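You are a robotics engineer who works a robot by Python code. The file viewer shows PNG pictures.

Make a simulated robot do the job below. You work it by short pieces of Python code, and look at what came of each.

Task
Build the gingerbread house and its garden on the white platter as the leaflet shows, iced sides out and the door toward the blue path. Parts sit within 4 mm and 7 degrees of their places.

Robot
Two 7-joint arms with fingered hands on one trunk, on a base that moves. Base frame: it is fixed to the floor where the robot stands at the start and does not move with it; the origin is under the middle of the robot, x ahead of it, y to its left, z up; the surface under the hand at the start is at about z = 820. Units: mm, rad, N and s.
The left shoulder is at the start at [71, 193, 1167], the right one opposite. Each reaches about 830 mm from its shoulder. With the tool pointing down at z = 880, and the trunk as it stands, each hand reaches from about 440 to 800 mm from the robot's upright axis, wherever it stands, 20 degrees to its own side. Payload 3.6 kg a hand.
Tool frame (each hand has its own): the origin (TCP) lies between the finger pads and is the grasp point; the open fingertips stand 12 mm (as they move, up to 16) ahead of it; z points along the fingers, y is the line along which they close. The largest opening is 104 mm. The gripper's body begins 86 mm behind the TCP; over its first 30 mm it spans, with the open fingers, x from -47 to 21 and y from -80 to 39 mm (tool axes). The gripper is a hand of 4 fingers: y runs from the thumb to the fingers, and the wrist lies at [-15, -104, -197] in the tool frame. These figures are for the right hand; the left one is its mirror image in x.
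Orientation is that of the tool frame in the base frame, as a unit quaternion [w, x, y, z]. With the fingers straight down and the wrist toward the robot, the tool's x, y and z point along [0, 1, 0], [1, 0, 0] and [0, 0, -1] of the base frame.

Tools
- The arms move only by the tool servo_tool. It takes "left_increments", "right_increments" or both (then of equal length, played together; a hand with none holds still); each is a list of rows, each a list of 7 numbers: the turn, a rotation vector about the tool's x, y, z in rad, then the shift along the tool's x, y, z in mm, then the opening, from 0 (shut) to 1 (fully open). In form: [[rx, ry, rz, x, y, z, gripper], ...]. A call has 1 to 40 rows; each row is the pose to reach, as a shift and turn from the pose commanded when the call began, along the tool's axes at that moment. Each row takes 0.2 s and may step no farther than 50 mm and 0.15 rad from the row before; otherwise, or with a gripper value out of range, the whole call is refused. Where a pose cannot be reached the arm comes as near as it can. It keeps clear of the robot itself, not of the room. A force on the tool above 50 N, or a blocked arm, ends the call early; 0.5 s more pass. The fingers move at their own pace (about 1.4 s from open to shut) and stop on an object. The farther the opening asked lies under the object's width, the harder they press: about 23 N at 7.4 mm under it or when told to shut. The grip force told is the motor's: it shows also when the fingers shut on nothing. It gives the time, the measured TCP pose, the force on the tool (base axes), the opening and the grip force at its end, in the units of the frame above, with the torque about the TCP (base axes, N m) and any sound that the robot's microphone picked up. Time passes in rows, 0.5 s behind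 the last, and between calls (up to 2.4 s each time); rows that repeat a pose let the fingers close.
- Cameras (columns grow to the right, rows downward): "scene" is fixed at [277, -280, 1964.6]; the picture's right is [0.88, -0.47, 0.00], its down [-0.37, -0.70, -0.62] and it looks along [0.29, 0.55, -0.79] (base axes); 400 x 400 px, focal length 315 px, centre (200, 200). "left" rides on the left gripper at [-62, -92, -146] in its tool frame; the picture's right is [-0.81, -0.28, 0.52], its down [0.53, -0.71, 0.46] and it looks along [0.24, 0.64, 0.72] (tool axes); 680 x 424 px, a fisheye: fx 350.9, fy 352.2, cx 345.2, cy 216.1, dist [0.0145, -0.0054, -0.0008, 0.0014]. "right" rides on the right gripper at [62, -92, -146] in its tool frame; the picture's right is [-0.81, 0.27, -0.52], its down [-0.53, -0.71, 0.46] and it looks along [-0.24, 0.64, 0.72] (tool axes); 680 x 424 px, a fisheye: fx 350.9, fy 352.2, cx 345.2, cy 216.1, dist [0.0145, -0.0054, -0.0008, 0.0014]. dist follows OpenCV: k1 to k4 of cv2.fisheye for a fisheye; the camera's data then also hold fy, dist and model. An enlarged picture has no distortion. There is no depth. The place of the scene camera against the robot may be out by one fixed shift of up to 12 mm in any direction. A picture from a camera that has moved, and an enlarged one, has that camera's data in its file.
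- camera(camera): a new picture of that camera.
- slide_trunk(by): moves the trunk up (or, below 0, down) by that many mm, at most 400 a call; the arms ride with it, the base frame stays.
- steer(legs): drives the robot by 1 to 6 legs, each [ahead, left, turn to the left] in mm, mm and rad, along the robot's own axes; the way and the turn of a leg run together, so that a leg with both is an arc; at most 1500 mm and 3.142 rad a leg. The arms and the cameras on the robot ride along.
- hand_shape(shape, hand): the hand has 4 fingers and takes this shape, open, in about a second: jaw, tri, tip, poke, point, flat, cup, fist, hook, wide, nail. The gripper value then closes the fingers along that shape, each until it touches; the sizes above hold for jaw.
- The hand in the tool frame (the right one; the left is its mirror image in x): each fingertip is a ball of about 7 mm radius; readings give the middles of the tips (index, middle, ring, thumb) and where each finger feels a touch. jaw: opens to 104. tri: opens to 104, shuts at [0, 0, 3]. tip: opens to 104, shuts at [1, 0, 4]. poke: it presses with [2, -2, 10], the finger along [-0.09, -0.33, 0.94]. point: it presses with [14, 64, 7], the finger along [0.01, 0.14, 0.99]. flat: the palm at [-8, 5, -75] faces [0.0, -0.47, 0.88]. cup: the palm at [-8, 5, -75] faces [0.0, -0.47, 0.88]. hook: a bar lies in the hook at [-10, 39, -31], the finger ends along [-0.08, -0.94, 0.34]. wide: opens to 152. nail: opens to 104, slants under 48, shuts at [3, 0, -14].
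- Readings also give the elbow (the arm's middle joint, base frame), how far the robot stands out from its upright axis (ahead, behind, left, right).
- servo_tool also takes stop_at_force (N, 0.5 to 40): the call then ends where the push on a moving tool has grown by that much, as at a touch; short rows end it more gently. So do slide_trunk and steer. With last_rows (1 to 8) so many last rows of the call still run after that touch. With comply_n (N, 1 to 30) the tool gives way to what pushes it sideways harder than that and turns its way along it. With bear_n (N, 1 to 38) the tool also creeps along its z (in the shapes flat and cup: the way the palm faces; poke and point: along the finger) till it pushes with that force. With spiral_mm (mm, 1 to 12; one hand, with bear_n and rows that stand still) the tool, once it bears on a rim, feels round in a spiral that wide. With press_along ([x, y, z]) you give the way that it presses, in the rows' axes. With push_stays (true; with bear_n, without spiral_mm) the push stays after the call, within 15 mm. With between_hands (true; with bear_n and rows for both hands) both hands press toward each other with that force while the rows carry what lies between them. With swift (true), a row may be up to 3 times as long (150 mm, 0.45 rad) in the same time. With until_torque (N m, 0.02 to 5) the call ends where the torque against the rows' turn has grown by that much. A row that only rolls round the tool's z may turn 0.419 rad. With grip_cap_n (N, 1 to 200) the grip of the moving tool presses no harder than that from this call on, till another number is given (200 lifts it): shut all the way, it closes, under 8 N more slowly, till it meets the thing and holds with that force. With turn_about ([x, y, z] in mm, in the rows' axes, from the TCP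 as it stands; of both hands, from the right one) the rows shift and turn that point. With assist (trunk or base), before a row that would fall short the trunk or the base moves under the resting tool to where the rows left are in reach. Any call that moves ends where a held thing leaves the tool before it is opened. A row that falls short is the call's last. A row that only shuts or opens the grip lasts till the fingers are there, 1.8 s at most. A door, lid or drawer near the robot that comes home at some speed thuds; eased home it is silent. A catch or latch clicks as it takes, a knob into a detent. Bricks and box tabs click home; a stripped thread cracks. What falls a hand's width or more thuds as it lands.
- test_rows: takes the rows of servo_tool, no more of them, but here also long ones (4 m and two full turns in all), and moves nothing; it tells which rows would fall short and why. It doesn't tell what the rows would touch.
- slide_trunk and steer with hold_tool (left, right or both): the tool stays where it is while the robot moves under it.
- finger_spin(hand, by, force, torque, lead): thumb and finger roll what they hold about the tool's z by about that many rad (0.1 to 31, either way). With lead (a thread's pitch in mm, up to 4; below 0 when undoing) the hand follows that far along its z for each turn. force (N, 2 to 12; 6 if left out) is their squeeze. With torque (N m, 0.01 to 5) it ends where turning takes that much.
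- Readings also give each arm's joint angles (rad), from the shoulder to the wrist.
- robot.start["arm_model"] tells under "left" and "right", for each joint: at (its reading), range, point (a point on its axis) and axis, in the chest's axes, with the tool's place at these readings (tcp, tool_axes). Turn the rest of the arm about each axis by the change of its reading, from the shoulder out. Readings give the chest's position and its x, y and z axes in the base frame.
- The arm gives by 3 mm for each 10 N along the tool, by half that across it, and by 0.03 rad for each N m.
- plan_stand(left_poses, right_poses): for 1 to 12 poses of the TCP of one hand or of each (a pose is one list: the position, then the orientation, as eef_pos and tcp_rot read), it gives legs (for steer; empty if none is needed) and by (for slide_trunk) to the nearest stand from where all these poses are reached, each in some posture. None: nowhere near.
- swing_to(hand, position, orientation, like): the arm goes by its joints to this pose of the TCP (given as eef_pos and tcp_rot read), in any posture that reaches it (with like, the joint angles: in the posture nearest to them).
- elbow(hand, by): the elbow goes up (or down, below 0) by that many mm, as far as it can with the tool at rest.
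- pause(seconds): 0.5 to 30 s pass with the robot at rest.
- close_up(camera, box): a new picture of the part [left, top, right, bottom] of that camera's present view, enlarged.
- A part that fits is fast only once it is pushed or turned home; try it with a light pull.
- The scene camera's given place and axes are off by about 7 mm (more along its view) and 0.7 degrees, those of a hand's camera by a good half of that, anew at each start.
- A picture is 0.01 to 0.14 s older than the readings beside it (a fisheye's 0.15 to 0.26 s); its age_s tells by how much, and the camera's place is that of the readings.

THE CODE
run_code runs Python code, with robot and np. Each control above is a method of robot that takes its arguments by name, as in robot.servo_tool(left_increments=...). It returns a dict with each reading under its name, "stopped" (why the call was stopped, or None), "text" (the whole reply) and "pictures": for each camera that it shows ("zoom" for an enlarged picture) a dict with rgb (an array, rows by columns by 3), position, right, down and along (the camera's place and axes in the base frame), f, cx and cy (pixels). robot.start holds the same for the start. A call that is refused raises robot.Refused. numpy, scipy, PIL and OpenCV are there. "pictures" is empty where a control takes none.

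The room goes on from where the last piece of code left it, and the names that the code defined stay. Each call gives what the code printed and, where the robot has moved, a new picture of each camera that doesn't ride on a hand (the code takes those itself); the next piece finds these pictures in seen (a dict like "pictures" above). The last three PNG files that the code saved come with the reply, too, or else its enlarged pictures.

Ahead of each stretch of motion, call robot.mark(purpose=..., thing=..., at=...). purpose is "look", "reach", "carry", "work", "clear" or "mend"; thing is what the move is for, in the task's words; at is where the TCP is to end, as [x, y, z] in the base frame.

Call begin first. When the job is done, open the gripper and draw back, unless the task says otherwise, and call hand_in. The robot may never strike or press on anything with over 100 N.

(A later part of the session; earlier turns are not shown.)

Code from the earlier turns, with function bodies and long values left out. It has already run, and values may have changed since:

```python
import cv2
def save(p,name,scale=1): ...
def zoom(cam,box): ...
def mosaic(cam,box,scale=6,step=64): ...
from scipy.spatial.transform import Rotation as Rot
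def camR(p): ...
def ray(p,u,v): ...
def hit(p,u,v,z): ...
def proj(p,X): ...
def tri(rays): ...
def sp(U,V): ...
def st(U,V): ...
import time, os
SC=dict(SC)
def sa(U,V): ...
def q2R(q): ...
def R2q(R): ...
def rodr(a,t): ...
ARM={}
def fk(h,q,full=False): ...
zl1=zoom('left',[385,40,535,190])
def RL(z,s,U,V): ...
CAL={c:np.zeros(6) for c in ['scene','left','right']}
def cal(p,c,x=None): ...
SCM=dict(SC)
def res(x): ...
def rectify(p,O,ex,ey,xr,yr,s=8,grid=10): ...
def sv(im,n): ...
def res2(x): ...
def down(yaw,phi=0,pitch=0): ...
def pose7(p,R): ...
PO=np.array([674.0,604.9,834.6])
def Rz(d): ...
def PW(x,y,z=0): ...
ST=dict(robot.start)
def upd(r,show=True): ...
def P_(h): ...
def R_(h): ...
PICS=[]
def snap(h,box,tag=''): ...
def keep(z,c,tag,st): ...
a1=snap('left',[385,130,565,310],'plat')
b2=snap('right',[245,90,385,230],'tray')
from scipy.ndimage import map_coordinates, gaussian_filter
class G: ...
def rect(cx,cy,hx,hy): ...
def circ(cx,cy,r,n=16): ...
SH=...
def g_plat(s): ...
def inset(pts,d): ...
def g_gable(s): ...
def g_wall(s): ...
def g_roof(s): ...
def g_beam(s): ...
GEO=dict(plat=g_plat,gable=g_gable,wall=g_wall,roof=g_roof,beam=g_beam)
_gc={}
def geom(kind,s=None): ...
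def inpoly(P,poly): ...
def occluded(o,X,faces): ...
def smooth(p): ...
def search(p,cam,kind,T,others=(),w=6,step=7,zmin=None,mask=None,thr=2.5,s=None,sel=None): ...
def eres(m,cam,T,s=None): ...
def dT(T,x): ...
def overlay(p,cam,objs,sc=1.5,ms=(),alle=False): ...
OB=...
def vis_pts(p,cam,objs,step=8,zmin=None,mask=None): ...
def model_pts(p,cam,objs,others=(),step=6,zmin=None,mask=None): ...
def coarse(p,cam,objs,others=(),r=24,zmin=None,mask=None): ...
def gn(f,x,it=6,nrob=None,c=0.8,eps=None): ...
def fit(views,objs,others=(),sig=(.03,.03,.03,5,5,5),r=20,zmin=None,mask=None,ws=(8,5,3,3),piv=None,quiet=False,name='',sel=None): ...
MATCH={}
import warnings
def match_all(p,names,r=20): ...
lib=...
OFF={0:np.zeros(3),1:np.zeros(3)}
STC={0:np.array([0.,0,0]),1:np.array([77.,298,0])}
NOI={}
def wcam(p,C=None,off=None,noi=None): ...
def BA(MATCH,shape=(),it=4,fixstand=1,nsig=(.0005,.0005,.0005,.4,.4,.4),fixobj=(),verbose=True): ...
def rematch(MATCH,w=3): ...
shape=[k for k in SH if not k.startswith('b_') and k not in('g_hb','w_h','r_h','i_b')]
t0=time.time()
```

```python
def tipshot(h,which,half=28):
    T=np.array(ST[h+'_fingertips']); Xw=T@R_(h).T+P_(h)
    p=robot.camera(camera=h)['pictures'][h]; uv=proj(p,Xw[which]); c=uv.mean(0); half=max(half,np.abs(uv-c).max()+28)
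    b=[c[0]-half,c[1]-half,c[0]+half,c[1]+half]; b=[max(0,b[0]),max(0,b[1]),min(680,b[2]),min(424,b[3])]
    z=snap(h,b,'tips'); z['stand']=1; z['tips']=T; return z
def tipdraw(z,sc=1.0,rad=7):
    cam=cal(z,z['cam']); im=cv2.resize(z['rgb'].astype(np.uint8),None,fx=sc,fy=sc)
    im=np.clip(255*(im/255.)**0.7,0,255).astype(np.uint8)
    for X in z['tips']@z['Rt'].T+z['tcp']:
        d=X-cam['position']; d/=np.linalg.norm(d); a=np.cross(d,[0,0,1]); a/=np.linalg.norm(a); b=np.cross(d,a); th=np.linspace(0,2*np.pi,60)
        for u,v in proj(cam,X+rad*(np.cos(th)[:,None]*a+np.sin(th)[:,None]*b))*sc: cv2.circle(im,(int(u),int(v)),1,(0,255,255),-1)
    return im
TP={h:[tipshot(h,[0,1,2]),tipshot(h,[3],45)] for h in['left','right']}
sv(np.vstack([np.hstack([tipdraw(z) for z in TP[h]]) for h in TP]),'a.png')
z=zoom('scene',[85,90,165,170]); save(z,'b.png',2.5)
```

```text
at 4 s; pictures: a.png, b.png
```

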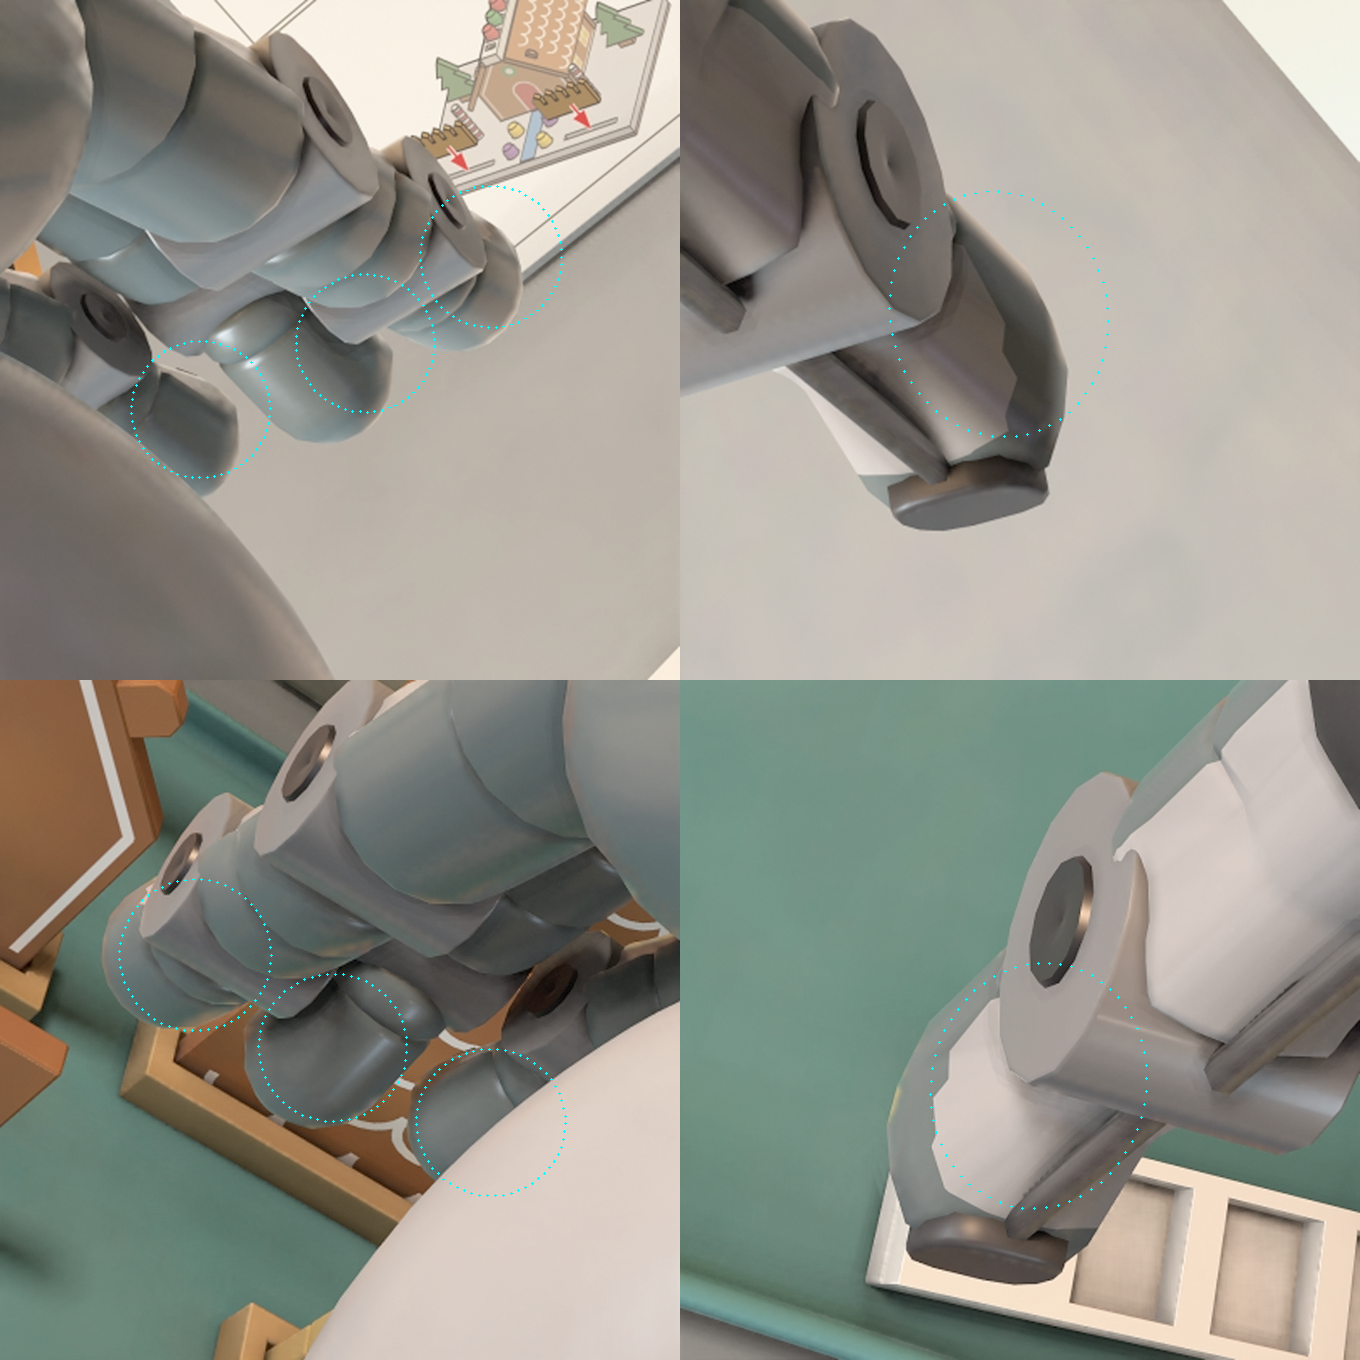

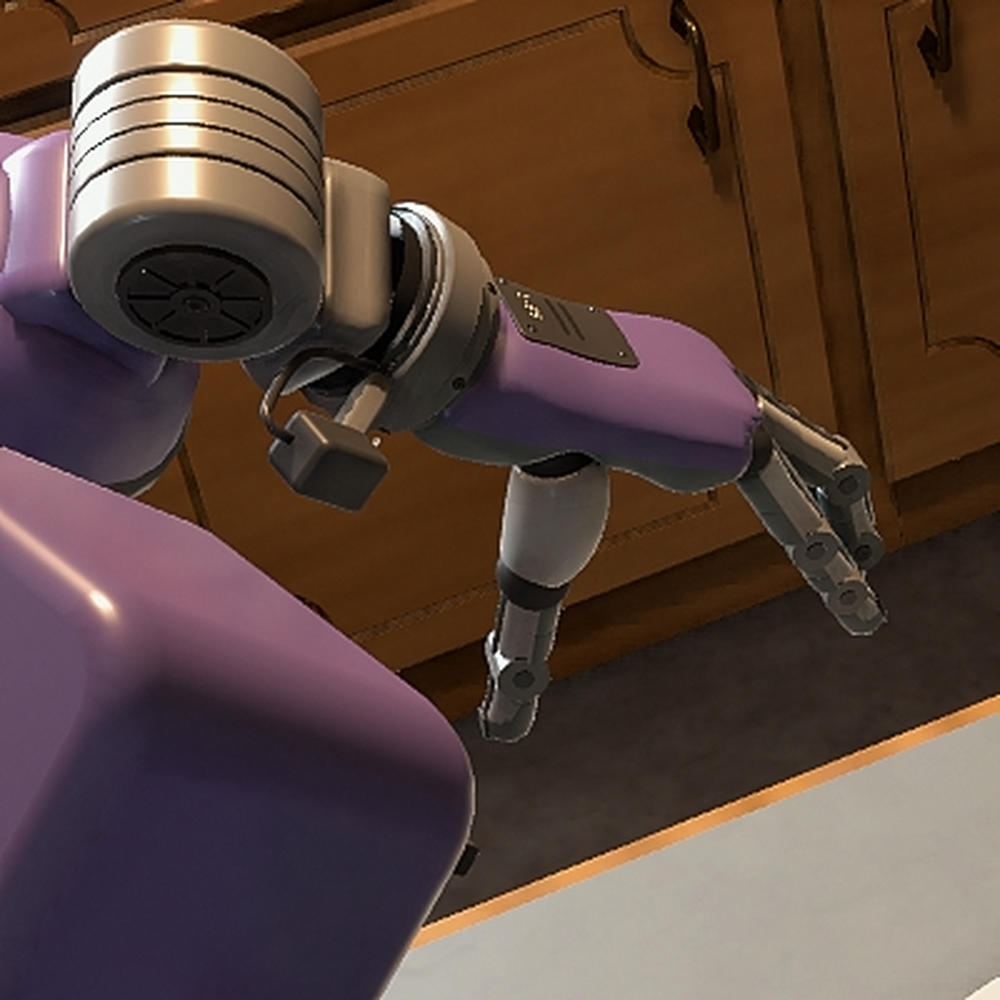

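```python
lib=r'''
def lg(R): return Rot.from_matrix(R).as_rotvec()
def ex_(v): return Rot.from_rotvec(v).as_matrix()
def lerp(a,b,t): return (a[0]+(b[0]-a[0])*t, a[1]@ex_(lg(a[1].T@b[1])*t), a[2]+(b[2]-a[2])*t)
CUR=1
def toW(p,R=None,s=None):
    s=CUR if s is None else s; o=OFF[s]; Q=ex_([0,0,o[2]]); q=Q@(np.array(p,float)-STC[s])+STC[s]+[o[0],o[1],0]
    return q if R is None else (q,Q@R)
def toRd(p,R,s=None):
    s=CUR if s is None else s; o=OFF[s]; Q=ex_([0,0,o[2]]); return Q.T@(np.array(p,float)-STC[s]-[o[0],o[1],0])+STC[s],Q.T@R
def here(h): return toW(P_(h),R_(h))
GRIP={'left':1.0,'right':1.0}
def dense(start,wps):
    W=[start]+[(np.array(w[0],float),w[1],w[2]) for w in wps]; rad=[0]+[(w[3] if len(w)>3 else 0) for w in wps]; rad[-1]=0
    L=[max(np.linalg.norm(W[i+1][0]-W[i][0]),200*np.linalg.norm(lg(W[i][1].T@W[i+1][1])),1e-6) for i in range(len(W)-1)]
    out=[]
    for i in range(len(W)-1):
        f0=min(rad[i]/L[i],0.5 if rad[i+1] else 0.95); f1=min(rad[i+1]/L[i],0.5 if rad[i] else 0.95)
        out+=[lerp(W[i],W[i+1],t) for t in np.linspace(f0,1-f1,25)]
        if f1>0:
            f2=min(rad[i+1]/L[i+1],0.5 if rad[i+2] else 0.95); a=lerp(W[i],W[i+1],1-f1); b=lerp(W[i+1],W[i+2],f2)
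            out+=[lerp(lerp(a,W[i+1],t),lerp(W[i+1],b,t),t) for t in np.linspace(0,1,17)[1:-1]]
    return out
def timed(D,v=40,w=0.12,n=None,acc=2.0,dec=3.0):
    c=np.r_[0,np.cumsum([max(np.linalg.norm(b[0]-a[0])/v,np.linalg.norm(lg(a[1].T@b[1]))/w,abs(b[2]-a[2])/0.25,1e-9) for a,b in zip(D,D[1:])])]
    N=int(np.ceil(c[-1]+(acc+dec)/2)) if n is None else n
    t=np.linspace(0,N,400); vel=np.minimum(1,np.minimum(t/acc,(N-t)/dec)); s=np.cumsum(vel); s=(s-s[0])/(s[-1]-s[0])*c[-1]
    out=[]
    for k in range(1,N+1):
        x=np.interp(k,t,s); i=min(np.searchsorted(c,x,side='right')-1,len(D)-2); out.append(lerp(D[i],D[i+1],min(1,(x-c[i])/(c[i+1]-c[i]))))
    return out
def plan(h,wps,start=None,**kw):
    s=here(h) if start is None else start
    return timed(dense((s[0],s[1],s[2] if len(s)>2 else GRIP[h]),wps),**kw)
def rows(h,poses,start=None):
    p0,R0=(here(h) if start is None else start)[:2]
    return [[float(x) for x in np.r_[lg(R0.T@R),R0.T@(p-p0),np.clip(g,0,1)]] for p,R,g in poses]
def chest(): return toW(ST['chest position'],np.array(ST['chest axes']).T)
def ik(h,p,R,q0,ch=None,it=60,pref=None):
    cp,cR=chest() if ch is None else ch; p=cR.T@(np.array(p)-cp); R=cR.T@R; q=np.array(q0,float); rg=ARM[h]['rng']; mid=rg.mean(1); hf=(rg[:,1]-rg[:,0])/2
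    for k in range(it):
        pp,RR,P,A=fk(h,q,True); e=np.r_[(p-pp)/300,lg(R@RR.T)]
        if np.linalg.norm(e)<2e-4 and k>3: break
        J=np.vstack([(np.cross(A,pp-P)/300).T,A.T]); u=(q-mid)/hf; Wt=np.diag(np.clip(1.02-np.abs(u)**6,0.02,1))
        Ji=Wt@J.T@np.linalg.inv(J@Wt@J.T+1e-4*np.eye(6)); dq=Ji@e+(np.eye(7)-Ji@J)@(-0.15*u**5)
        dq*=min(1,0.3/np.abs(dq).max()); q=np.clip(q+dq,rg[:,0]+.03,rg[:,1]-.03)
    pp,RR,P,A=fk(h,q,True)
    return q,np.linalg.norm(p-pp),np.linalg.norm(lg(R@RR.T)),P@cR.T+cp
def simik(h,poses,q0=None,ch=None,show=True):
    q=np.array(ST[h+'_joint angles'] if q0 is None else q0); rg=ARM[h]['rng']; out=[]
    for i,ps in enumerate(poses):
        q2,e,er,P=ik(h,ps[0],ps[1],q,ch,it=25); out.append((e,er,np.minimum(q2-rg[:,0],rg[:,1]-q2).min(),np.abs(q2-q).max(),P[3,2])); q=q2
    o=np.array(out)
    if show: print(h,'n',len(poses),'err %.1f %.3f margin %.2f step %.2f elbow z>=%.0f'%(o[:,0].max(),o[:,1].max(),o[:,2].min(),o[:,3].max(),o[:,4].min()),'q',q,'elbow',P[3].round(),'wrist',P[5].round(),'ext %.0f'%np.linalg.norm(P[5]-P[1]))
    return q
def test(**pl):
    n=max(len(v) for v in pl.values()); kw={}
    for h,ps in pl.items():
        ps=list(ps)+[ps[-1]]*(n-len(ps))
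        if n>40: ps=[ps[int(round(i))] for i in np.linspace(0,n-1,40)]
        kw[h+'_increments']=rows(h,ps)
    t=robot.test_rows(**kw)['text']; print('\n'.join(l for l in t.split('\n') if 'fingertips' not in l)); return t
def brief(h,r=None):
    p,R=here(h); print(h,'pos',p,'F',ST[h+'_contact_force'],'T',ST[h+'_ft_torque'],'w',ST[h+'_gripper_width'],'gf',ST[h+'_grip_force'],'q',np.array(ST[h+'_joint angles']),'elb',ST[h+'_elbow'])
def run(left=None,right=None,start=None,**kw):
    pl={h:v for h,v in(('left',left),('right',right)) if v is not None}; n=max(len(v) for v in pl.values()); a={}
    assert n<=40,n
    for h,ps in pl.items(): a[h+'_increments']=rows(h,list(ps)+[ps[-1]]*(n-len(ps)),None if start is None else start.get(h))
    r=upd(robot.servo_tool(**a,**kw))
    for h,ps in pl.items(): GRIP[h]=float(np.clip(ps[-1][2],0,1))
    std=('clock','left_','right_','trunk travel','robot x','stands out','chest ')
    extra=[l for l in r['text'].split('\n') if not l.startswith(std) or 'touch' in l or 'mean' in l]
    print('t',ST['clock'],'rows',n,'stopped:',r['stopped'],' | '.join(extra))
    for h in pl:
        brief(h); p,R=here(h); print('   off target',p-pl[h][-1][0],np.degrees(lg(R@pl[h][-1][1].T)))
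    return r
def mark(purpose,thing,at): robot.mark(purpose=purpose,thing=thing,at=[round(float(v),1) for v in at])
def mul(T,p,R): return T[0]@np.array(p,float)+T[1],T[0]@R
def fish(h):
    p=dict(robot.camera(camera=h)['pictures'][h]); p.update(cam=h,stand=CUR,clock=ST['clock']); return p
def shot(h,X,margin=12,tag='',minh=30):
    """enlarged picture round the world points X"""
    if h=='scene': uv=proj(cal(SC,'scene'),X); W,H=400,400
    else: uv=proj(wcam(fish(h)),X); W,H=680,424
    lo=uv.min(0)-margin; hi=uv.max(0)+margin; c=(lo+hi)/2; hf=max(minh,(hi-lo).max()/2)
    b=[max(0,c[0]-hf),max(0,c[1]-hf),min(W,c[0]+hf),min(H,c[1]+hf)]
    z=snap(h,b,tag); z['stand']=CUR; return z
def corners(o): k,(R,t)=o; return geom(k).E.reshape(-1,3)@R.T+t
'''
open('lib4.py','w').write(lib); exec(lib)
# fingertip observations for the hand cameras
TIPOBS=[('left',TP['left'][0],[(455,282),(322,375),(175,428)]),('right',TP['right'][0],[(176,275),(318,372),(484,440)])]
for h,z,uv in TIPOBS:
    cam=cal(z,h)
    for X,(u,v) in zip(z['tips'],uv):
        o,d=ray(cam,u,v); o=(o-z['tcp'])@z['Rt']; d=d@z['Rt']; print(h,X,'nearest point on ray - tip',o+d*((X-o)@d)-X)
gB=OB['gB'][1]
GR_R=(np.array([0,-8,14.]),down(0)); GR_L=(np.array([0,40,2.]),down(180,40))
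print(GR_L[1])
pR,RR=mul(gB,*GR_R)
pl=plan('right',[(pR+[-40,0,95],RR,0.33,50),(pR+[0,0,70],RR,0.33)]); simik('right',pl); test(right=pl)
for hx,hy,hz,yaw in [(520,330,1010,93.7),(540,340,1000,80),(500,360,1020,100),(560,380,1000,90)]:
    Th=(Rz(yaw),np.array([hx,hy,hz],float)); print(hx,hy,hz,yaw)
    a=plan('right',[(pR+[0,0,70],RR,0.33),(pR,RR,0.33),(pR+[0,0,90],RR,0,40),(*mul(Th,*GR_R),0)]); simik('right',a)
    pL,RL_=mul(Th,*GR_L); Tp=(Rz(197.83),PW(60.6,0,50)); pP,RP=mul(Tp,*GR_L)
    b=plan('left',[(pL-RL_[:,2]*80,RL_,.35,40),(pL,RL_,.35)]); q=simik('left',b)
    c=plan('left',[(pP+[0,0,60],RP,0,30),(pP,RP,0)],start=(pL,RL_,0)); simik('left',c,q)
```

```text
left [-5.8 58.2  2.8] nearest point on ray - tip [ 4.2  -0.89 -0.8 ]
left [10.8 59.6  4.4] nearest point on ray - tip [ 5.13 -1.44 -1.19]
left [28.6 60.5 -0.1] nearest point on ray - tip [ 2.96 -0.97 -0.86]
right [ 5.8 57.9  2.9] nearest point on ray - tip [ 1.44 -0.42  0.97]
right [-11.   59.1   4. ] nearest point on ray - tip [ 0.87 -0.56  1.  ]
right [-27.3  58.7   0. ] nearest point on ray - tip [0.59 0.08 0.29]
[[-0.   -1.   -0.  ]
 [-0.77  0.   -0.64]
 [ 0.64  0.   -0.77]]
right n 11 err 0.0 0.000 margin 0.14 step 0.34 elbow z>=1177 q [ 2.11  0.25 -1.67  0.89 -1.88  1.   -2.45] elbow [ 456.   58. 1177.] wrist [ 705.  206. 1168.] ext 567
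every row is in reach
520 330 1010 93.7
right n 28 err 21.5 0.554 margin 0.03 step 0.34 elbow z>=1083 q [ 1.72  0.39 -0.93  1.75 -1.57  1.51 -2.97] elbow [ 432.    9. 1083.] wrist [ 553.  231. 1224.] ext 429
left n 18 err 111.1 0.253 margin 0.03 step 0.21 elbow z>=1152 q [-0.57  2.33  1.08  2.48  0.69 -0.82  0.48] elbow [ 357.  700. 1268.] wrist [ 388.  427. 1178.] ext 250
left n 19 err 117.5 0.196 margin 0.03 step 0.18 elbow z>=1149 q [-1.1   2.54  1.18  1.13  0.82 -1.45  1.  ] elbow [ 418.  647. 1149.] wrist [ 669.  543. 1048.] ext 538
540 340 1000 80
right n 26 err 12.3 0.315 margin 0.03 step 0.34 elbow z>=1128 q [ 1.89  0.5  -1.21  1.79 -1.57  1.24 -2.97] elbow [ 432.  -18. 1128.] wrist [ 546.  234. 1212.] ext 421
left n 20 err 63.4 0.136 margin 0.03 step 0.20 elbow z>=1142 q [-0.48  2.21  0.89  2.45  0.93 -0.41 -0.05] elbow [ 326.  729. 1266.] wrist [ 405.  470. 1163.] ext 260
left n 21 err 117.5 0.196 margin 0.03 step 0.17 elbow z>=1149 q [-1.1   2.54  1.18  1.13  0.82 -1.45  1.  ] elbow [ 418.  647. 1149.] wrist [ 669.  543. 1048.] ext 538
500 360 1020 100
right n 29 err 22.3 0.574 margin 0.03 step 0.34 elbow z>=1082 q [ 1.73  0.28 -0.91  1.73 -1.56  1.57 -2.97] elbow [ 441.   41. 1082.] wrist [ 544.  265. 1234.] ext 433
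left n 17 err 144.0 0.335 margin 0.03 step 0.23 elbow z>=1152 q [-0.43  2.25  1.02  2.48  0.71 -0.91  0.58] elbow [ 328.  719. 1284.] wrist [ 391.  449. 1200.] ext 250
left n 18 err 117.5 0.225 margin 0.03 step 0.20 elbow z>=1149 q [-1.1   2.54  1.18  1.13  0.82 -1.45  1.  ] elbow [ 418.  647. 1149.] wrist [ 669.  543. 1048.] ext 538
560 380 1000 90
right n 27 err 22.2 0.574 margin 0.03 step 0.34 elbow z>=1111 q [ 1.84  0.28 -1.09  1.52 -1.57  1.37 -2.97] elbow [ 449.   46. 1111.] wrist [ 587.  279. 1214.] ext 475
left n 18 err 60.7 0.131 margin 0.03 step 0.19 elbow z>=1151 q [-0.43  2.16  0.83  2.45  0.81 -0.49  0.14] elbow [ 312.  738. 1266.] wrist [ 405.  484. 1163.] ext 258
left n 20 err 117.5 0.196 margin 0.03 step 0.16 elbow z>=1149 q [-1.1   2.54  1.18  1.13  0.82 -1.45  1.  ] elbow [ 418.  647. 1149.] wrist [ 669.  543. 1048.] ext 538
at 4 s; pictures: scene
```

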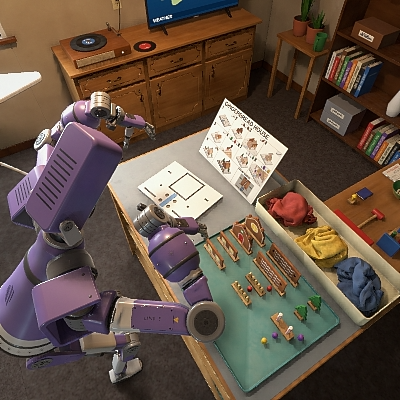

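```python
lib=r'''
def dav(Rm,a1,a2,a3):
    # Rm = R(a1,t1) R(a2,t2) R(a3,t3), a2 normal to a1 and a3; two solutions
    v=Rm@a3; c=np.clip(v@a1,-1,1); b=np.cross(a2,a3); A_,B_=a1@a3,a1@b; ph=np.arctan2(B_,A_); out=[]
    def ang(ax,u,w): 
        u=u-(u@ax)[...,None]*ax; w=w-(w@ax)[...,None]*ax; return np.arctan2(np.cross(u,w)@ax,np.sum(u*w,-1))
    for s in(1,-1):
        t2=ph+s*np.arccos(c); u=np.cos(t2)[:,None]*a3+np.sin(t2)[:,None]*b; t1=ang(a1,u,v)
        R12=Rot.from_rotvec(t1[:,None]*a1).as_matrix()@Rot.from_rotvec(t2[:,None]*a2).as_matrix()
        R3=np.swapaxes(R12,1,2)@Rm; t3=ang(a3,np.tile(a2,(len(t1),1)),R3@a2); out.append(np.stack([t1,t2,t3],1))
    return out
_T4={}
def allik(h,p,R,ch=None,n=72):
    m=ARM[h]; cp,cR=chest() if ch is None else ch; p=cR.T@(np.array(p)-cp); R=cR.T@R; S=m['pt'][1]; W0=m['pt'][5]; ax=m['ax']
    W=p+R@(m['R'].T@(W0-m['tcp'])); d=np.linalg.norm(W-S)
    if h not in _T4:
        qs=np.linspace(0.25,m['rng'][3,1],120); _T4[h]=(qs,np.array([np.linalg.norm(rodr(ax[3],q-m['at'][3])@(W0-m['pt'][3])+m['pt'][3]-S) for q in qs]))
    qs,ds=_T4[h]
    if d>ds[0] or d<ds[-1]: return np.zeros((0,7)),np.zeros((0,3)),d
    q4=np.interp(-d,-ds,qs); R4=rodr(ax[3],q4-m['at'][3]); u=R4@(W0-m['pt'][3])+m['pt'][3]-S; u/=np.linalg.norm(u); w=(W-S)/d
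    c=np.cross(u,w); R0=ex_(c/max(1e-9,np.linalg.norm(c))*np.arctan2(np.linalg.norm(c),u@w))
    Rs=Rot.from_rotvec(np.linspace(0,2*np.pi,n,endpoint=False)[:,None]*w).as_matrix()@R0
    El=(Rs@(m['pt'][3]-S)+S)@cR.T+cp; Rw=np.swapaxes(Rs@R4,1,2)@R@m['R'].T; Q=[];E=[]
    for a in dav(Rs,*ax[:3]):
        for b in dav(Rw,*ax[4:]): Q.append(np.c_[a+m['at'][:3],np.full(n,q4),b+m['at'][4:]]); E.append(El)
    Q=np.vstack(Q);E=np.vstack(E); mid=m['rng'].mean(1); Q=(Q-mid+np.pi)%(2*np.pi)-np.pi+mid
    ok=np.all((Q>m['rng'][:,0]+.02)&(Q<m['rng'][:,1]-.02),1); return Q[ok],E[ok],d
def marg(h,Q): rg=ARM[h]['rng']; return np.minimum(Q-rg[:,0],rg[:,1]-Q).min(-1)
def sane(h,Q,E,ch=None):
    cp,cR=chest() if ch is None else ch; e=(E-cp)@cR; sg=1 if h=='left' else -1
    return (E[:,2]>950)&(E[:,2]<cp[2]+130)&((e[:,1]*sg>170)|(E-cp)[:,0].__gt__(260)&(e[:,1]*sg>40))
def showik(h,p,R,ch=None,name=''):
    Q,E,d=allik(h,p,R,ch); s='%s %s ext %.0f'%(name,h,d)
    if len(Q):
        ok=sane(h,Q,E,ch); Q,E=Q[ok],E[ok]
        for b in(1,-1):
            m=np.sign(Q[:,5])==b
            if m.any():
                q,e=Q[m],E[m]; i=marg(h,q).argmax(); s+='\n     q6%+d: n %d margin %.2f q %s elbow %s z %.0f..%.0f'%(b,m.sum(),marg(h,q)[i],q[i],e[i].round(),e[:,2].min(),e[:,2].max())
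    print(s)
'''
open('lib5.py','w').write(lib); exec(lib)
Q,E,d=allik('right',*here('right')); p,R=fk('right',Q[0]); cp,cR=chest(); print(cR@p+cp,here('right')[0])
for yaw in[-90,-45,0,45,90,135]:
    showik('right',[620,250,950],down(yaw),name='yaw %d'%yaw)
for yaw in[-135,-90,-45,0,45,90]:
    showik('left',[620,350,950],down(yaw),name='yaw %d'%yaw)
showik('left',pP,RP,name='place back'); showik('right',pR,RR,name='pick back')
```

```text
[ 489.34  216.86 1061.85] [ 489.3  216.8 1061.8]
yaw -90 right ext 521
     q6+1: n 11 margin 0.31 q [ 2.44 -0.05 -2.25  1.25 -1.26  1.66 -0.5 ] elbow [ 443.  144. 1262.] z 1194..1293
     q6-1: n 11 margin 0.31 q [ 2.44 -0.05 -2.25  1.25  1.88 -1.66  2.64] elbow [ 443.  144. 1262.] z 1194..1293
yaw -45 right ext 441
     q6+1: n 11 margin 0.48 q [ 2.43  0.21 -2.09  1.7  -1.78  1.49 -0.9 ] elbow [ 441.   66. 1265.] z 1128..1293
     q6-1: n 11 margin 0.48 q [ 2.43  0.21 -2.09  1.7   1.36 -1.49  2.25] elbow [ 441.   66. 1265.] z 1128..1293
yaw 0 right ext 391
     q6+1: n 19 margin 0.59 q [ 2.3   0.53 -1.92  1.93 -2.13  1.21 -1.58] elbow [ 423.  -29. 1223.] z 974..1294
     q6-1: n 21 margin 0.59 q [ 2.3   0.53 -1.92  1.93  1.01 -1.21  1.56] elbow [ 423.  -29. 1223.] z 952..1294
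yaw 45 right ext 415
     q6+1: n 22 margin 0.34 q [ 2.44  0.63 -2.13  1.82 -1.65  0.58 -2.66] elbow [ 401.  -56. 1250.] z 1032..1297
     q6-1: n 29 margin 0.69 q [ 1.69  0.67 -1.14  1.82  1.15 -1.2   0.29] elbow [ 395.  -66. 1083.] z 951..1297
yaw 90 right ext 490
     q6+1: n 28 margin 0.79 q [ 2.14  0.6  -1.76  1.44 -0.98  1.    2.22] elbow [ 420.  -45. 1182.] z 986..1287
     q6-1: n 26 margin 0.86 q [ 2.01  0.61 -1.54  1.44  2.   -1.1  -0.86] elbow [ 419.  -47. 1152.] z 986..1265
yaw 135 right ext 564
     q6+1: n 20 margin 0.51 q [ 2.23  0.25 -2.06  0.92 -0.53  1.5   1.26] elbow [ 453.   55. 1204.] z 1084..1240
     q6-1: n 17 margin 0.43 q [ 2.12  0.29 -1.79  0.92  2.37 -1.57 -1.78] elbow [ 454.   45. 1178.] z 1084..1220
yaw -135 left ext 564
     q6+1: n 20 margin 0.50 q [ 2.23  0.25 -2.04  0.92 -0.54  1.51  1.27] elbow [ 453.  545. 1203.] z 1082..1239
     q6-1: n 18 margin 0.43 q [ 2.12  0.29 -1.78  0.92  2.36 -1.58 -1.78] elbow [ 453.  554. 1177.] z 1082..1226
yaw -90 left ext 490
     q6+1: n 28 margin 0.78 q [ 2.12  0.6  -1.72  1.44 -1.01  1.02  2.23] elbow [ 420.  645. 1177.] z 985..1284
     q6-1: n 26 margin 0.89 q [ 1.98  0.61 -1.51  1.44  1.97 -1.12 -0.85] elbow [ 418.  646. 1146.] z 985..1261
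yaw -45 left ext 415
     q6+1: n 22 margin 0.34 q [ 2.45  0.62 -2.15  1.82 -1.64  0.57 -2.66] elbow [ 400.  654. 1252.] z 1035..1300
     q6-1: n 29 margin 0.69 q [ 1.63  0.65 -1.06  1.82  1.12 -1.25  0.26] elbow [ 393.  659. 1068.] z 952..1300
yaw 0 left ext 391
     q6+1: n 19 margin 0.59 q [ 2.02  0.58 -1.58  1.93 -2.25  1.42 -1.74] elbow [ 423.  639. 1154.] z 979..1301
     q6-1: n 21 margin 0.59 q [ 2.02  0.58 -1.58  1.93  0.89 -1.42  1.4 ] elbow [ 423.  639. 1154.] z 957..1301
yaw 45 left ext 440
     q6+1: n 11 margin 0.47 q [ 2.4   0.23 -2.04  1.7  -1.82  1.53 -0.91] elbow [ 443.  539. 1255.] z 1134..1298
     q6-1: n 11 margin 0.47 q [ 2.4   0.23 -2.04  1.7   1.33 -1.53  2.24] elbow [ 443.  539. 1255.] z 1134..1298
yaw 90 left ext 521
     q6+1: n 10 margin 0.33 q [ 2.42 -0.03 -2.23  1.25 -1.28  1.68 -0.5 ] elbow [ 444.  459. 1259.] z 1202..1291
     q6-1: n 10 margin 0.33 q [ 2.42 -0.03 -2.23  1.25  1.86 -1.68  2.64] elbow [ 444.  459. 1259.] z 1202..1291
place back left ext 548
     q6+1: n 18 margin 0.56 q [ 2.04  0.38 -1.98  1.05 -2.3   1.41 -2.17] elbow [ 446.  582. 1147.] z 986..1198
     q6-1: n 36 margin 0.58 q [ 2.04  0.38 -1.98  1.05  0.84 -1.41  0.97] elbow [ 446.  582. 1147.] z 982..1198
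pick back right ext 571
     q6+1: n 24 margin 0.62 q [ 2.06  0.21 -1.86  0.85 -1.82  0.83 -2.38] elbow [ 457.   68. 1156.] z 1048..1210
     q6-1: n 36 margin 0.63 q [ 1.95  0.23 -1.6   0.85  1.12 -0.93  0.71] elbow [ 455.   64. 1131.] z 1035..1210
at 4 s; pictures: none, as the robot has not moved
```

```python
def best(h,p,R,ch=None,like=None,b=-1):
    Q,E,d=allik(h,p,R,ch)
    if not len(Q): return None,-1,d
    ok=sane(h,Q,E,ch)&(np.sign(Q[:,5])==b); Q=Q[ok]
    if not len(Q): return None,-1,d
    m=marg(h,Q); i=m.argmax() if like is None else (np.linalg.norm(Q-like,axis=1)-np.minimum(m,.4)*3).argmin(); return Q[i],m[i],d
res_=[]
for hx in(580,620,660):
  for hy in(240,280,320):
    for yaw in(70,85,100):
        Th=(Rz(yaw),np.array([hx,hy,1020.])); pL,RL_=mul(Th,*GR_L)
        a=best('right',*mul(Th,*GR_R)); b=best('left',pL,RL_); c=best('left',pL-70*RL_[:,2],RL_)
        res_.append((min(a[1],b[1],c[1]),hx,hy,yaw,a[1],a[2],b[1],b[2],c[1],c[2]))
for r in sorted(res_,reverse=True)[:10]: print(np.array(r))
q0=np.array(ST['right_joint angles']); cp,cR=chest()
for dx,dz in[(-40,130),(-60,150)]:
    ph=pR+[dx,0,dz]; q1,m,d=best('right',ph,RR,like=np.array([1.97,.4,-1.4,1.2,1.1,-1.1,.7])); print(ph,q1,m,d)
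    for t in np.linspace(0,1,11):
        p,R=fk('right',q0+(q1-q0)*t); print('  ',(cR@p+cp).round(),(cR@R)[:,2])
```

```text
[  0.53 660.   240.    70.     0.85 504.21   0.7  415.88   0.53 377.43]
[  0.5  660.   280.    70.     0.85 507.95   0.66 408.07   0.5  370.47]
[  0.49 660.   320.    70.     0.8  514.78   0.65 404.08   0.49 367.75]
[  0.44 660.   240.   100.     0.59 559.05   0.56 385.21   0.44 357.05]
[  0.44 660.   240.    85.     0.76 531.88   0.59 391.87   0.44 355.28]
[  0.38 660.   280.    85.     0.78 535.43   0.54 380.04   0.38 342.64]
[  0.37 620.   240.    70.     0.86 464.64   0.53 377.23   0.37 339.38]
[  0.37 660.   280.   100.     0.6  562.93   0.49 368.67   0.37 338.22]
[  0.35 660.   320.    85.     0.73 541.91   0.51 372.15   0.35 334.34]
[  0.34 620.   280.    70.     0.85 468.7    0.49 368.6    0.34 331.62]
[ 768.31  227.62 1031.02] [ 2.12  0.37 -1.45  1.18  1.12 -1.25  0.78] 0.7603508027326036 531.3666644996923
   [ 488.  218. 1061.] [-0. -0. -1.]
   [ 449.  296. 1056.] [-0.34  0.34 -0.88]
   [ 415.  367. 1095.] [-0.57  0.65 -0.5 ]
   [ 418.  421. 1168.] [-0.53  0.85  0.  ]
   [ 472.  450. 1247.] [-0.19  0.88  0.43]
   [ 568.  448. 1298.] [0.33 0.74 0.58]
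   [ 678.  417. 1302.] [0.78 0.48 0.4 ]
   [ 770.  366. 1256.] [ 0.98  0.19 -0.04]
   [ 818.  309. 1179.] [ 0.85 -0.02 -0.53]
   [ 815.  259. 1095.] [ 0.47 -0.08 -0.88]
   [ 768.  228. 1031.] [ 0. -0. -1.]
[ 748.31  227.62 1051.02] [ 2.1   0.41 -1.35  1.29  1.07 -1.35  0.81] 0.6570741581830999 514.6889057388522
   [ 488.  218. 1061.] [-0. -0. -1.]
   [ 447.  298. 1059.] [-0.33  0.36 -0.87]
   [ 412.  369. 1102.] [-0.56  0.66 -0.49]
   [ 412.  420. 1181.] [-0.53  0.85  0.03]
   [ 462.  445. 1265.] [-0.2   0.86  0.47]
   [ 556.  440. 1321.] [0.32 0.71 0.63]
   [ 664.  407. 1328.] [0.78 0.44 0.44]
   [ 755.  357. 1283.] [ 0.99  0.16 -0.  ]
   [ 803.  302. 1204.] [ 0.86 -0.02 -0.51]
   [ 798.  257. 1117.] [ 0.48 -0.07 -0.87]
   [ 748.  228. 1051.] [ 0. -0. -1.]
at 4 s; pictures: none, as the robot has not moved
```

```python
PO=OB['plat'][1][1].copy(); PYAW=17.83
res_=[]
for hx in(580,620,660):
  for hy in(200,260,320):
    for yaw in(25,35,45,55):
        Th=(Rz(yaw),np.array([hx,hy,1020.])); pL,RL_=mul(Th,*GR_L)
        a=best('right',*mul(Th,*GR_R),b=1); b=best('left',pL,RL_); c=best('left',pL-70*RL_[:,2],RL_)
        res_.append((min(a[1],b[1],c[1]),hx,hy,yaw,a[1],a[2],b[1],b[2],c[1],c[2],a[0][6] if a[0] is not None else 0))
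for r in sorted(res_,reverse=True)[:8]: print(np.array(r))
for phi in(20,35,45):
    showik('right',[611,223,868],down(3.7,-phi),name='pick wall %d'%phi)
    showik('right',PW(10,-56.6,32),down(107.8,-phi),name='place Rwall %d'%phi)
    showik('left',[611,223,868],down(3.7,phi),name='pick wall %d'%phi)
    showik('left',PW(10,56.6,32),down(-72.2,phi),name='place Lwall %d'%phi)
```

```text
[  0.59 580.   320.    35.     0.59 390.72   0.7  430.52   0.59 413.49  -2.27]
[  0.58 620.   200.    25.     0.6  394.83   0.65 513.99   0.58 492.99  -2.41]
[  0.58 620.   320.    35.     0.6  427.95   0.67 470.47   0.58 452.66  -2.39]
[  0.52 620.   260.    25.     0.64 403.61   0.58 504.93   0.52 488.58  -2.27]
[  0.52 580.   260.    35.     0.52 374.31   0.78 432.56   0.67 410.26  -2.37]
[  0.51 660.   200.    25.     0.51 434.24   0.56 553.16   0.51 532.28  -2.49]
[  0.5  620.   260.    35.     0.5  413.02   0.72 472.34   0.64 449.71  -2.49]
[  0.5  580.   320.    45.     0.5  400.77   0.62 398.01   0.52 374.92  -2.51]
pick wall 20 right ext 407
     q6+1: n 18 margin 0.52 q [ 2.17  0.38 -2.04  1.86 -2.31  1.4  -1.64] elbow [ 446.   15. 1183.] z 1003..1285
     q6-1: n 21 margin 0.56 q [ 2.1   0.41 -1.96  1.86  0.79 -1.45  1.45] elbow [ 444.    7. 1165.] z 958..1285
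place Rwall 20 right ext 637
pick wall 20 left ext 502
     q6+1: n 18 margin 0.32 q [ 1.95 -0.08 -1.79  1.37 -2.3   1.65 -1.67] elbow [ 453.  439. 1125.] z 1029..1244
     q6-1: n 22 margin 0.32 q [ 1.95 -0.08 -1.79  1.37  0.84 -1.65  1.47] elbow [ 453.  439. 1125.] z 986..1244
place Lwall 20 left ext 515
     q6+1: n 62 margin 1.12 q [ 1.66  1.11 -1.32  1.29 -1.15  0.89  1.69] elbow [ 299.  759. 1108.] z 956..1257
     q6-1: n 64 margin 1.02 q [ 1.45  1.07 -1.    1.29  1.83 -0.99 -1.41] elbow [ 296.  754. 1081.] z 956..1257
pick wall 35 right ext 431
     q6+1: n 16 margin 0.42 q [ 2.15  0.2  -2.1   1.74 -2.28  1.58 -1.71] elbow [ 457.   68. 1180.] z 1043..1270
     q6-1: n 22 margin 0.42 q [ 2.15  0.2  -2.1   1.74  0.86 -1.58  1.43] elbow [ 457.   68. 1180.] z 953..1270
place Rwall 35 right ext 596
     q6+1: n 18 margin 0.09 q [ 1.82 -0.32 -1.6   0.49 -1.2   0.64  1.58] elbow [ 425.  231. 1095.] z 1065..1124
     q6-1: n 18 margin 0.09 q [ 1.82 -0.32 -1.6   0.49  1.94 -0.64 -1.57] elbow [ 425.  231. 1095.] z 1065..1124
pick wall 35 left ext 541
     q6+1: n 13 margin 0.16 q [ 1.83 -0.24 -1.71  1.11 -2.48  1.84 -1.94] elbow [ 433.  388. 1093.] z 1050..1178
     q6-1: n 17 margin 0.16 q [ 1.83 -0.24 -1.71  1.11  0.66 -1.84  1.21] elbow [ 433.  388. 1093.] z 1012..1178
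place Lwall 35 left ext 475
     q6+1: n 46 margin 0.99 q [ 0.94  0.97 -0.32  1.52 -1.7   0.96  1.71] elbow [ 251.  743. 1011.] z 953..1271
     q6-1: n 37 margin 0.99 q [ 0.94  0.97 -0.32  1.52  1.44 -0.96 -1.43] elbow [ 251.  743. 1011.] z 953..1236
pick wall 45 right ext 450
     q6+1: n 15 margin 0.35 q [ 2.19  0.05 -2.22  1.65 -2.19  1.63 -1.72] elbow [ 459.  115. 1189.] z 1047..1247
     q6-1: n 15 margin 0.35 q [ 2.19  0.05 -2.22  1.65  0.95 -1.63  1.42] elbow [ 459.  115. 1189.] z 1047..1247
place Rwall 45 right ext 575
     q6+1: n 25 margin 0.23 q [ 1.76 -0.17 -1.58  0.81 -1.58  0.44  1.82] elbow [ 435.  188. 1075.] z 1009..1161
     q6-1: n 23 margin 0.23 q [ 1.76 -0.17 -1.58  0.81  1.56 -0.44 -1.32] elbow [ 435.  188. 1075.] z 1009..1161
pick wall 45 left ext 567
     q6+1: n 4 margin 0.03 q [ 1.68 -0.37 -1.57  0.89 -2.81  1.93 -2.19] elbow [ 407.  353. 1061.] z 1061..1086
     q6-1: n 7 margin 0.03 q [ 1.68 -0.37 -1.57  0.89  0.33 -1.93  0.95] elbow [ 407.  353. 1061.] z 1037..1086
place Lwall 45 left ext 455
     q6+1: n 43 margin 0.89 q [ 0.75  0.9  -0.14  1.63 -1.81  0.86  1.62] elbow [225. 734. 983.] z 958..1271
     q6-1: n 42 margin 0.89 q [ 0.75  0.9  -0.14  1.63  1.33 -0.86 -1.52] elbow [225. 734. 983.] z 952..1271
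at 4 s; pictures: none, as the robot has not moved
```

```python
mark('reach','back gable',pR)
pl=plan('right',[(pR+[-40,0,95],RR,0.33,50),(pR+[0,0,65],RR,0.33)])
r=run(right=pl)
print(r['text'])
f=fish('right'); save(f,'a.png',1.5); print((f['position']-P_('right'))@R_('right'))
z=shot('right',corners(OB['gB']),tag='tray'); sv(overlay(z,wcam(z),list(OB.values())),'b.png')
```

```text
t 6.0 rows 11 stopped: None right joints allow a turn about the tool's z of: [0.698, -0.349]
right pos [808.8 228.6 965.4] F [0.3, -0.1, 0.2] T [0.01, 0.01, 0.02] w 30.8 gf 0.1 q [ 1.96  0.24 -1.34  0.89 -2.15  1.13 -2.51] elb [454.0, 61.5, 1140.4]
   off target [ 0.49  0.98 -0.62] [-0.15  0.18  0.12]
clock: 6.0
left_eef_pos: [514.2, 679.6, 1109.1]
left_tcp_rot: [-0.001, 0.707, 0.707, 0.0]
left_contact_force: [-0.2, 0.1, -0.3]
left_ft_torque: [0.01, 0.0, -0.03]
left_gripper_width: 103.5
left_grip_force: 0.1
left_shape: jaw
left_fingertips: [[-5.8, 58.2, 2.8], [10.8, 59.6, 4.4], [28.6, 60.5, -0.1], [0.1, -58.6, 2.7]]
left_joint angles: [1.052, 1.377, 0.058, 2.053, 1.386, -1.634, 0.461]
left_elbow: [199.9, 797.4, 1135.1]
right_eef_pos: [808.8, 228.6, 965.4]
right_tcp_rot: [0.0, 0.683, 0.73, -0.002]
right_contact_force: [0.3, -0.1, 0.2]
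right_ft_torque: [0.01, 0.01, 0.02]
right_gripper_width: 30.8
right_grip_force: 0.1
right_shape: jaw
right_fingertips: [[5.4, 20.9, 3.8], [-11.0, 22.2, 4.1], [-27.2, 24.7, -0.4], [-0.6, -18.9, 1.6]]
right_joint angles: [1.96, 0.237, -1.339, 0.888, -2.145, 1.129, -2.512]
right_elbow: [454.0, 61.5, 1140.4]
right joints allow a turn about the tool's z of: [0.698, -0.349]
trunk travel left (down, up): [-400.0, 136.0]
robot x, y, heading: [78.9, 298.1, -0.0]
stands out: [793.0, 260.0, 569.0, 312.0]
chest position: [128.9, 299.2, 1176.0]
chest axes: [[0.8811, -0.0001, -0.473], [0.0, 1.0, -0.0001], [0.473, 0.0001, 0.8811]]
[  62.12  -93.58 -148.  ]
at 6 s; pictures: scene, a.png, b.png
```

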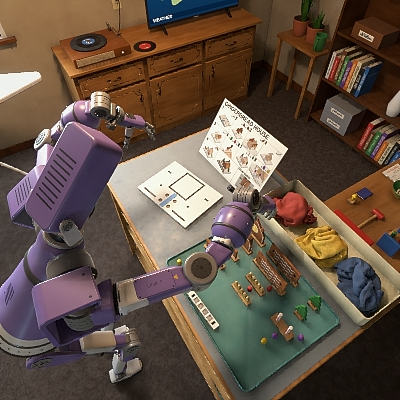

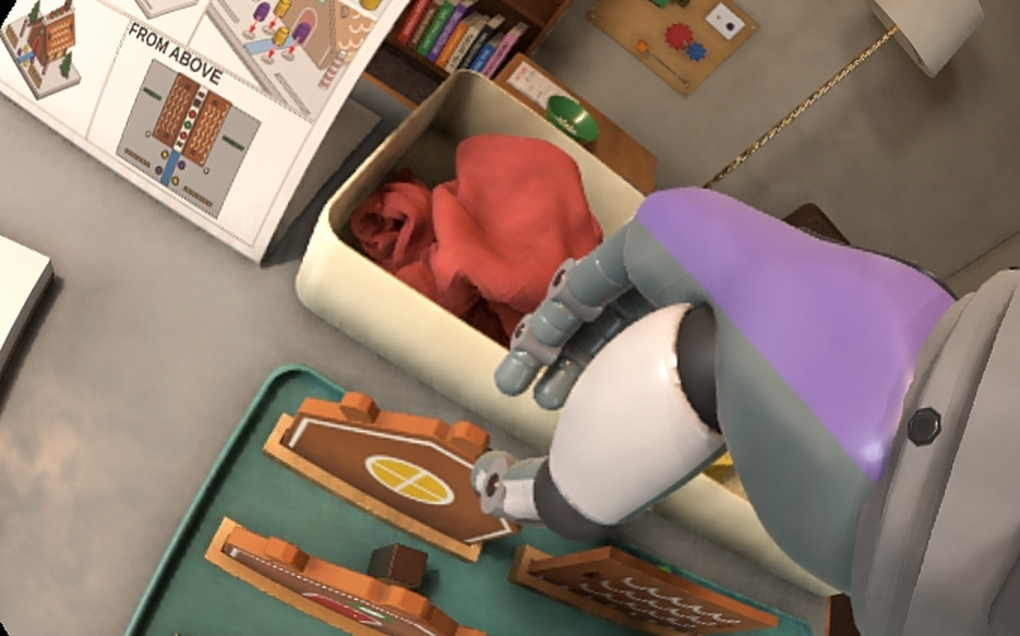

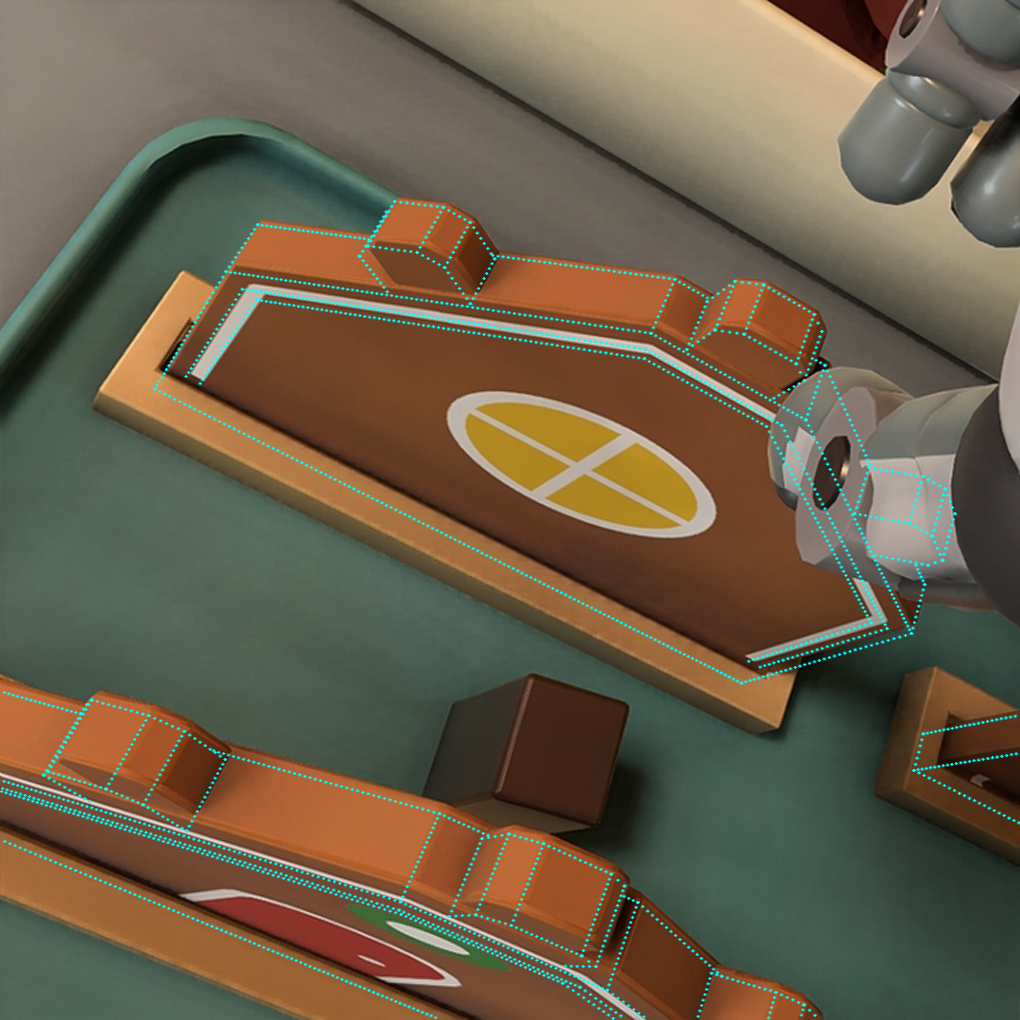

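```python
lib=r'''
MNT={'right':np.array([62.,-92,-146]),'left':np.array([-62.,-92,-146])}
def _orth(R): u,s,vt=np.linalg.svd(R); return u@vt
def toolof(p):
    """tool pose (world) that goes with a hand camera's picture"""
    h=p['cam']; R=camR(p)@RM[h].T; return toW(np.array(p['position'])-R@MNT[h],R,p['stand'])
_here={}
def here(h):
    k=(h,ST['clock'])
    if k not in _here: _here[k]=fish(h)
    return toolof(_here[k])
def hand_caps(h,tips=None,w=None):
    s=1 if h=='right' else -1
    if tips is None:
        tips=np.array(ST[h+'_fingertips']) if w is None else np.array([[5.6*s,w/2+6,3.5],[-11*s,w/2+7,4],[-27.5*s,w/2+8,0],[0,-w/2-5.5,2]])
    C=[]
    for i,kx in enumerate([12,-11,-33]):
        t=tips[i]; K=np.array([kx*s,24,-78.]); d=t-K; L=np.linalg.norm(d); n=np.cross(d/L,[1,0,0]); n=n*np.sign(n[1]) if abs(n[1])>.2 else n
        b=np.sqrt(max(0,45.5**2-(L/2)**2))*0.9+2
        Pp=K+d*0.5+n*b; D=K+d*0.78+n*b*0.65; C+=[(K,Pp,10.5),(Pp,D,9.5),(D,t,8)]
    t=tips[3]; B=np.array([0,-36,-100.]); M=B+(t-B)*0.5+[0,-9,0]; I=B+(t-B)*0.8+[0,-8,0]
    C+=[(B,M,17.5),(M,I,11.5),(I,t+[0,-2,0],9.5)]
    for kx in(7,-11,-30): C.append((np.array([kx*s,20,-84.]),np.array([(kx*.7-4.5)*s,-45,-132.]),17))
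    C+=[(np.array([-15.*s,-45,-125]),np.array([-15.*s,-72,-155]),36),(np.array([-15.*s,-104,-197]),np.array([-15.*s,-100,-192]),58),(MNT[h]+[3*s,-8,-9],MNT[h]+[4*s,-10,-12],24)]
    return C
def segdist(o,X,a,b):
    d1=X-o; d2=b-a; r=o-a; A=np.sum(d1*d1,1); e=d2@d2; f=d2@r; c=d1@r; B=d1@d2; den=np.maximum(A*e-B*B,1e-9)
    s=np.clip((B*f-c*e)/den,0,1); t=np.clip((B*s+f)/e,0,1); s=np.clip((B*t-c)/A,0,1)
    return np.linalg.norm(o+d1*s[:,None]-(a+t[:,None]*d2),axis=1)
def wcaps(h,pose=None,**kw):
    p,R=here(h) if pose is None else pose[:2]; return [(R@a+p,R@b+p,r) for a,b,r in hand_caps(h,**kw)]
def mkmask(hs=('left','right'),grow=1.5):
    C=[c for h in hs for c in wcaps(h)]
    def mask(cam,X,uv):
        o=np.array(cam['position']); m=np.zeros(len(X),bool)
        for a,b,r in C:
            if np.linalg.norm(a-o)<r+grow+8: continue
            m|=segdist(o,X,a,b)<r+grow
        return m
    return mask
def drawcaps(im,cam,C,sc):
    for a,b,r in C:
        if np.linalg.norm(a-cam['position'])<r+10: continue
        for X in(a,(a+b)/2,b):
            d=X-cam['position']; d/=np.linalg.norm(d); u=np.cross(d,[0,0.1,1]); u/=np.linalg.norm(u); v=np.cross(d,u); th=np.linspace(0,2*np.pi,50)
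            for x,y in proj(cam,X+r*(np.cos(th)[:,None]*u+np.sin(th)[:,None]*v))*sc:
                if abs(x)<5000 and abs(y)<5000: cv2.circle(im,(int(x),int(y)),1,(255,255,0),-1)
    return im
'''
Mx=np.diag([-1.,1,1]); acc=[]
for p in PICS:
    if p['cam']!='scene':
        R=p['Rt'].T@camR(p); acc.append((p['cam'],p['clock'],R if p['cam']=='right' else Mx@R@Mx))
d={(c,k):R for c,k,R in acc}; Rm=np.mean([np.mean([R for (c,k),R in d.items() if c==h],0) for h in('left','right')],0)
u,s_,vt=np.linalg.svd(Rm); Rm=u@vt; RM={'right':Rm,'left':Mx@Rm@Mx}
for k,R in d.items(): print(k,np.degrees(lg(Rm.T@R)))
open('lib6.py','w').write(lib); exec(lib)
f=fish('right'); im=cv2.resize(f['rgb'].astype(np.uint8),None,fx=1.7,fy=1.7); sv(drawcaps(im,wcam(f),wcaps('right'),1.7),'a.png')
pl_,Rl_=here('left'); z=shot('scene',[pl_+Rl_@np.array(v) for v in[(0,70,10),(0,-140,-240),(0,-70,10)]],margin=4); im=cv2.resize(z['rgb'].astype(np.uint8),None,fx=2.4,fy=2.4); sv(drawcaps(im,wcam(z),wcaps('left'),2.4),'b.png')
zt=tipshot('right',[0,1]); zt['tcp'],zt['Rt']=toolof(zt); sv(tipdraw(zt,1.0),'c.png')
```

```text
('left', 0.0) [ 0.08 -0.05 -0.09]
('right', 0.0) [-0.1   0.06  0.01]
('left', 3.5) [ 0.08 -0.07  0.05]
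('right', 3.5) [-0.11  0.11 -0.1 ]
('right', 6.0) [-0.03  0.02  0.14]
at 6 s; pictures: a.png, b.png, c.png
```

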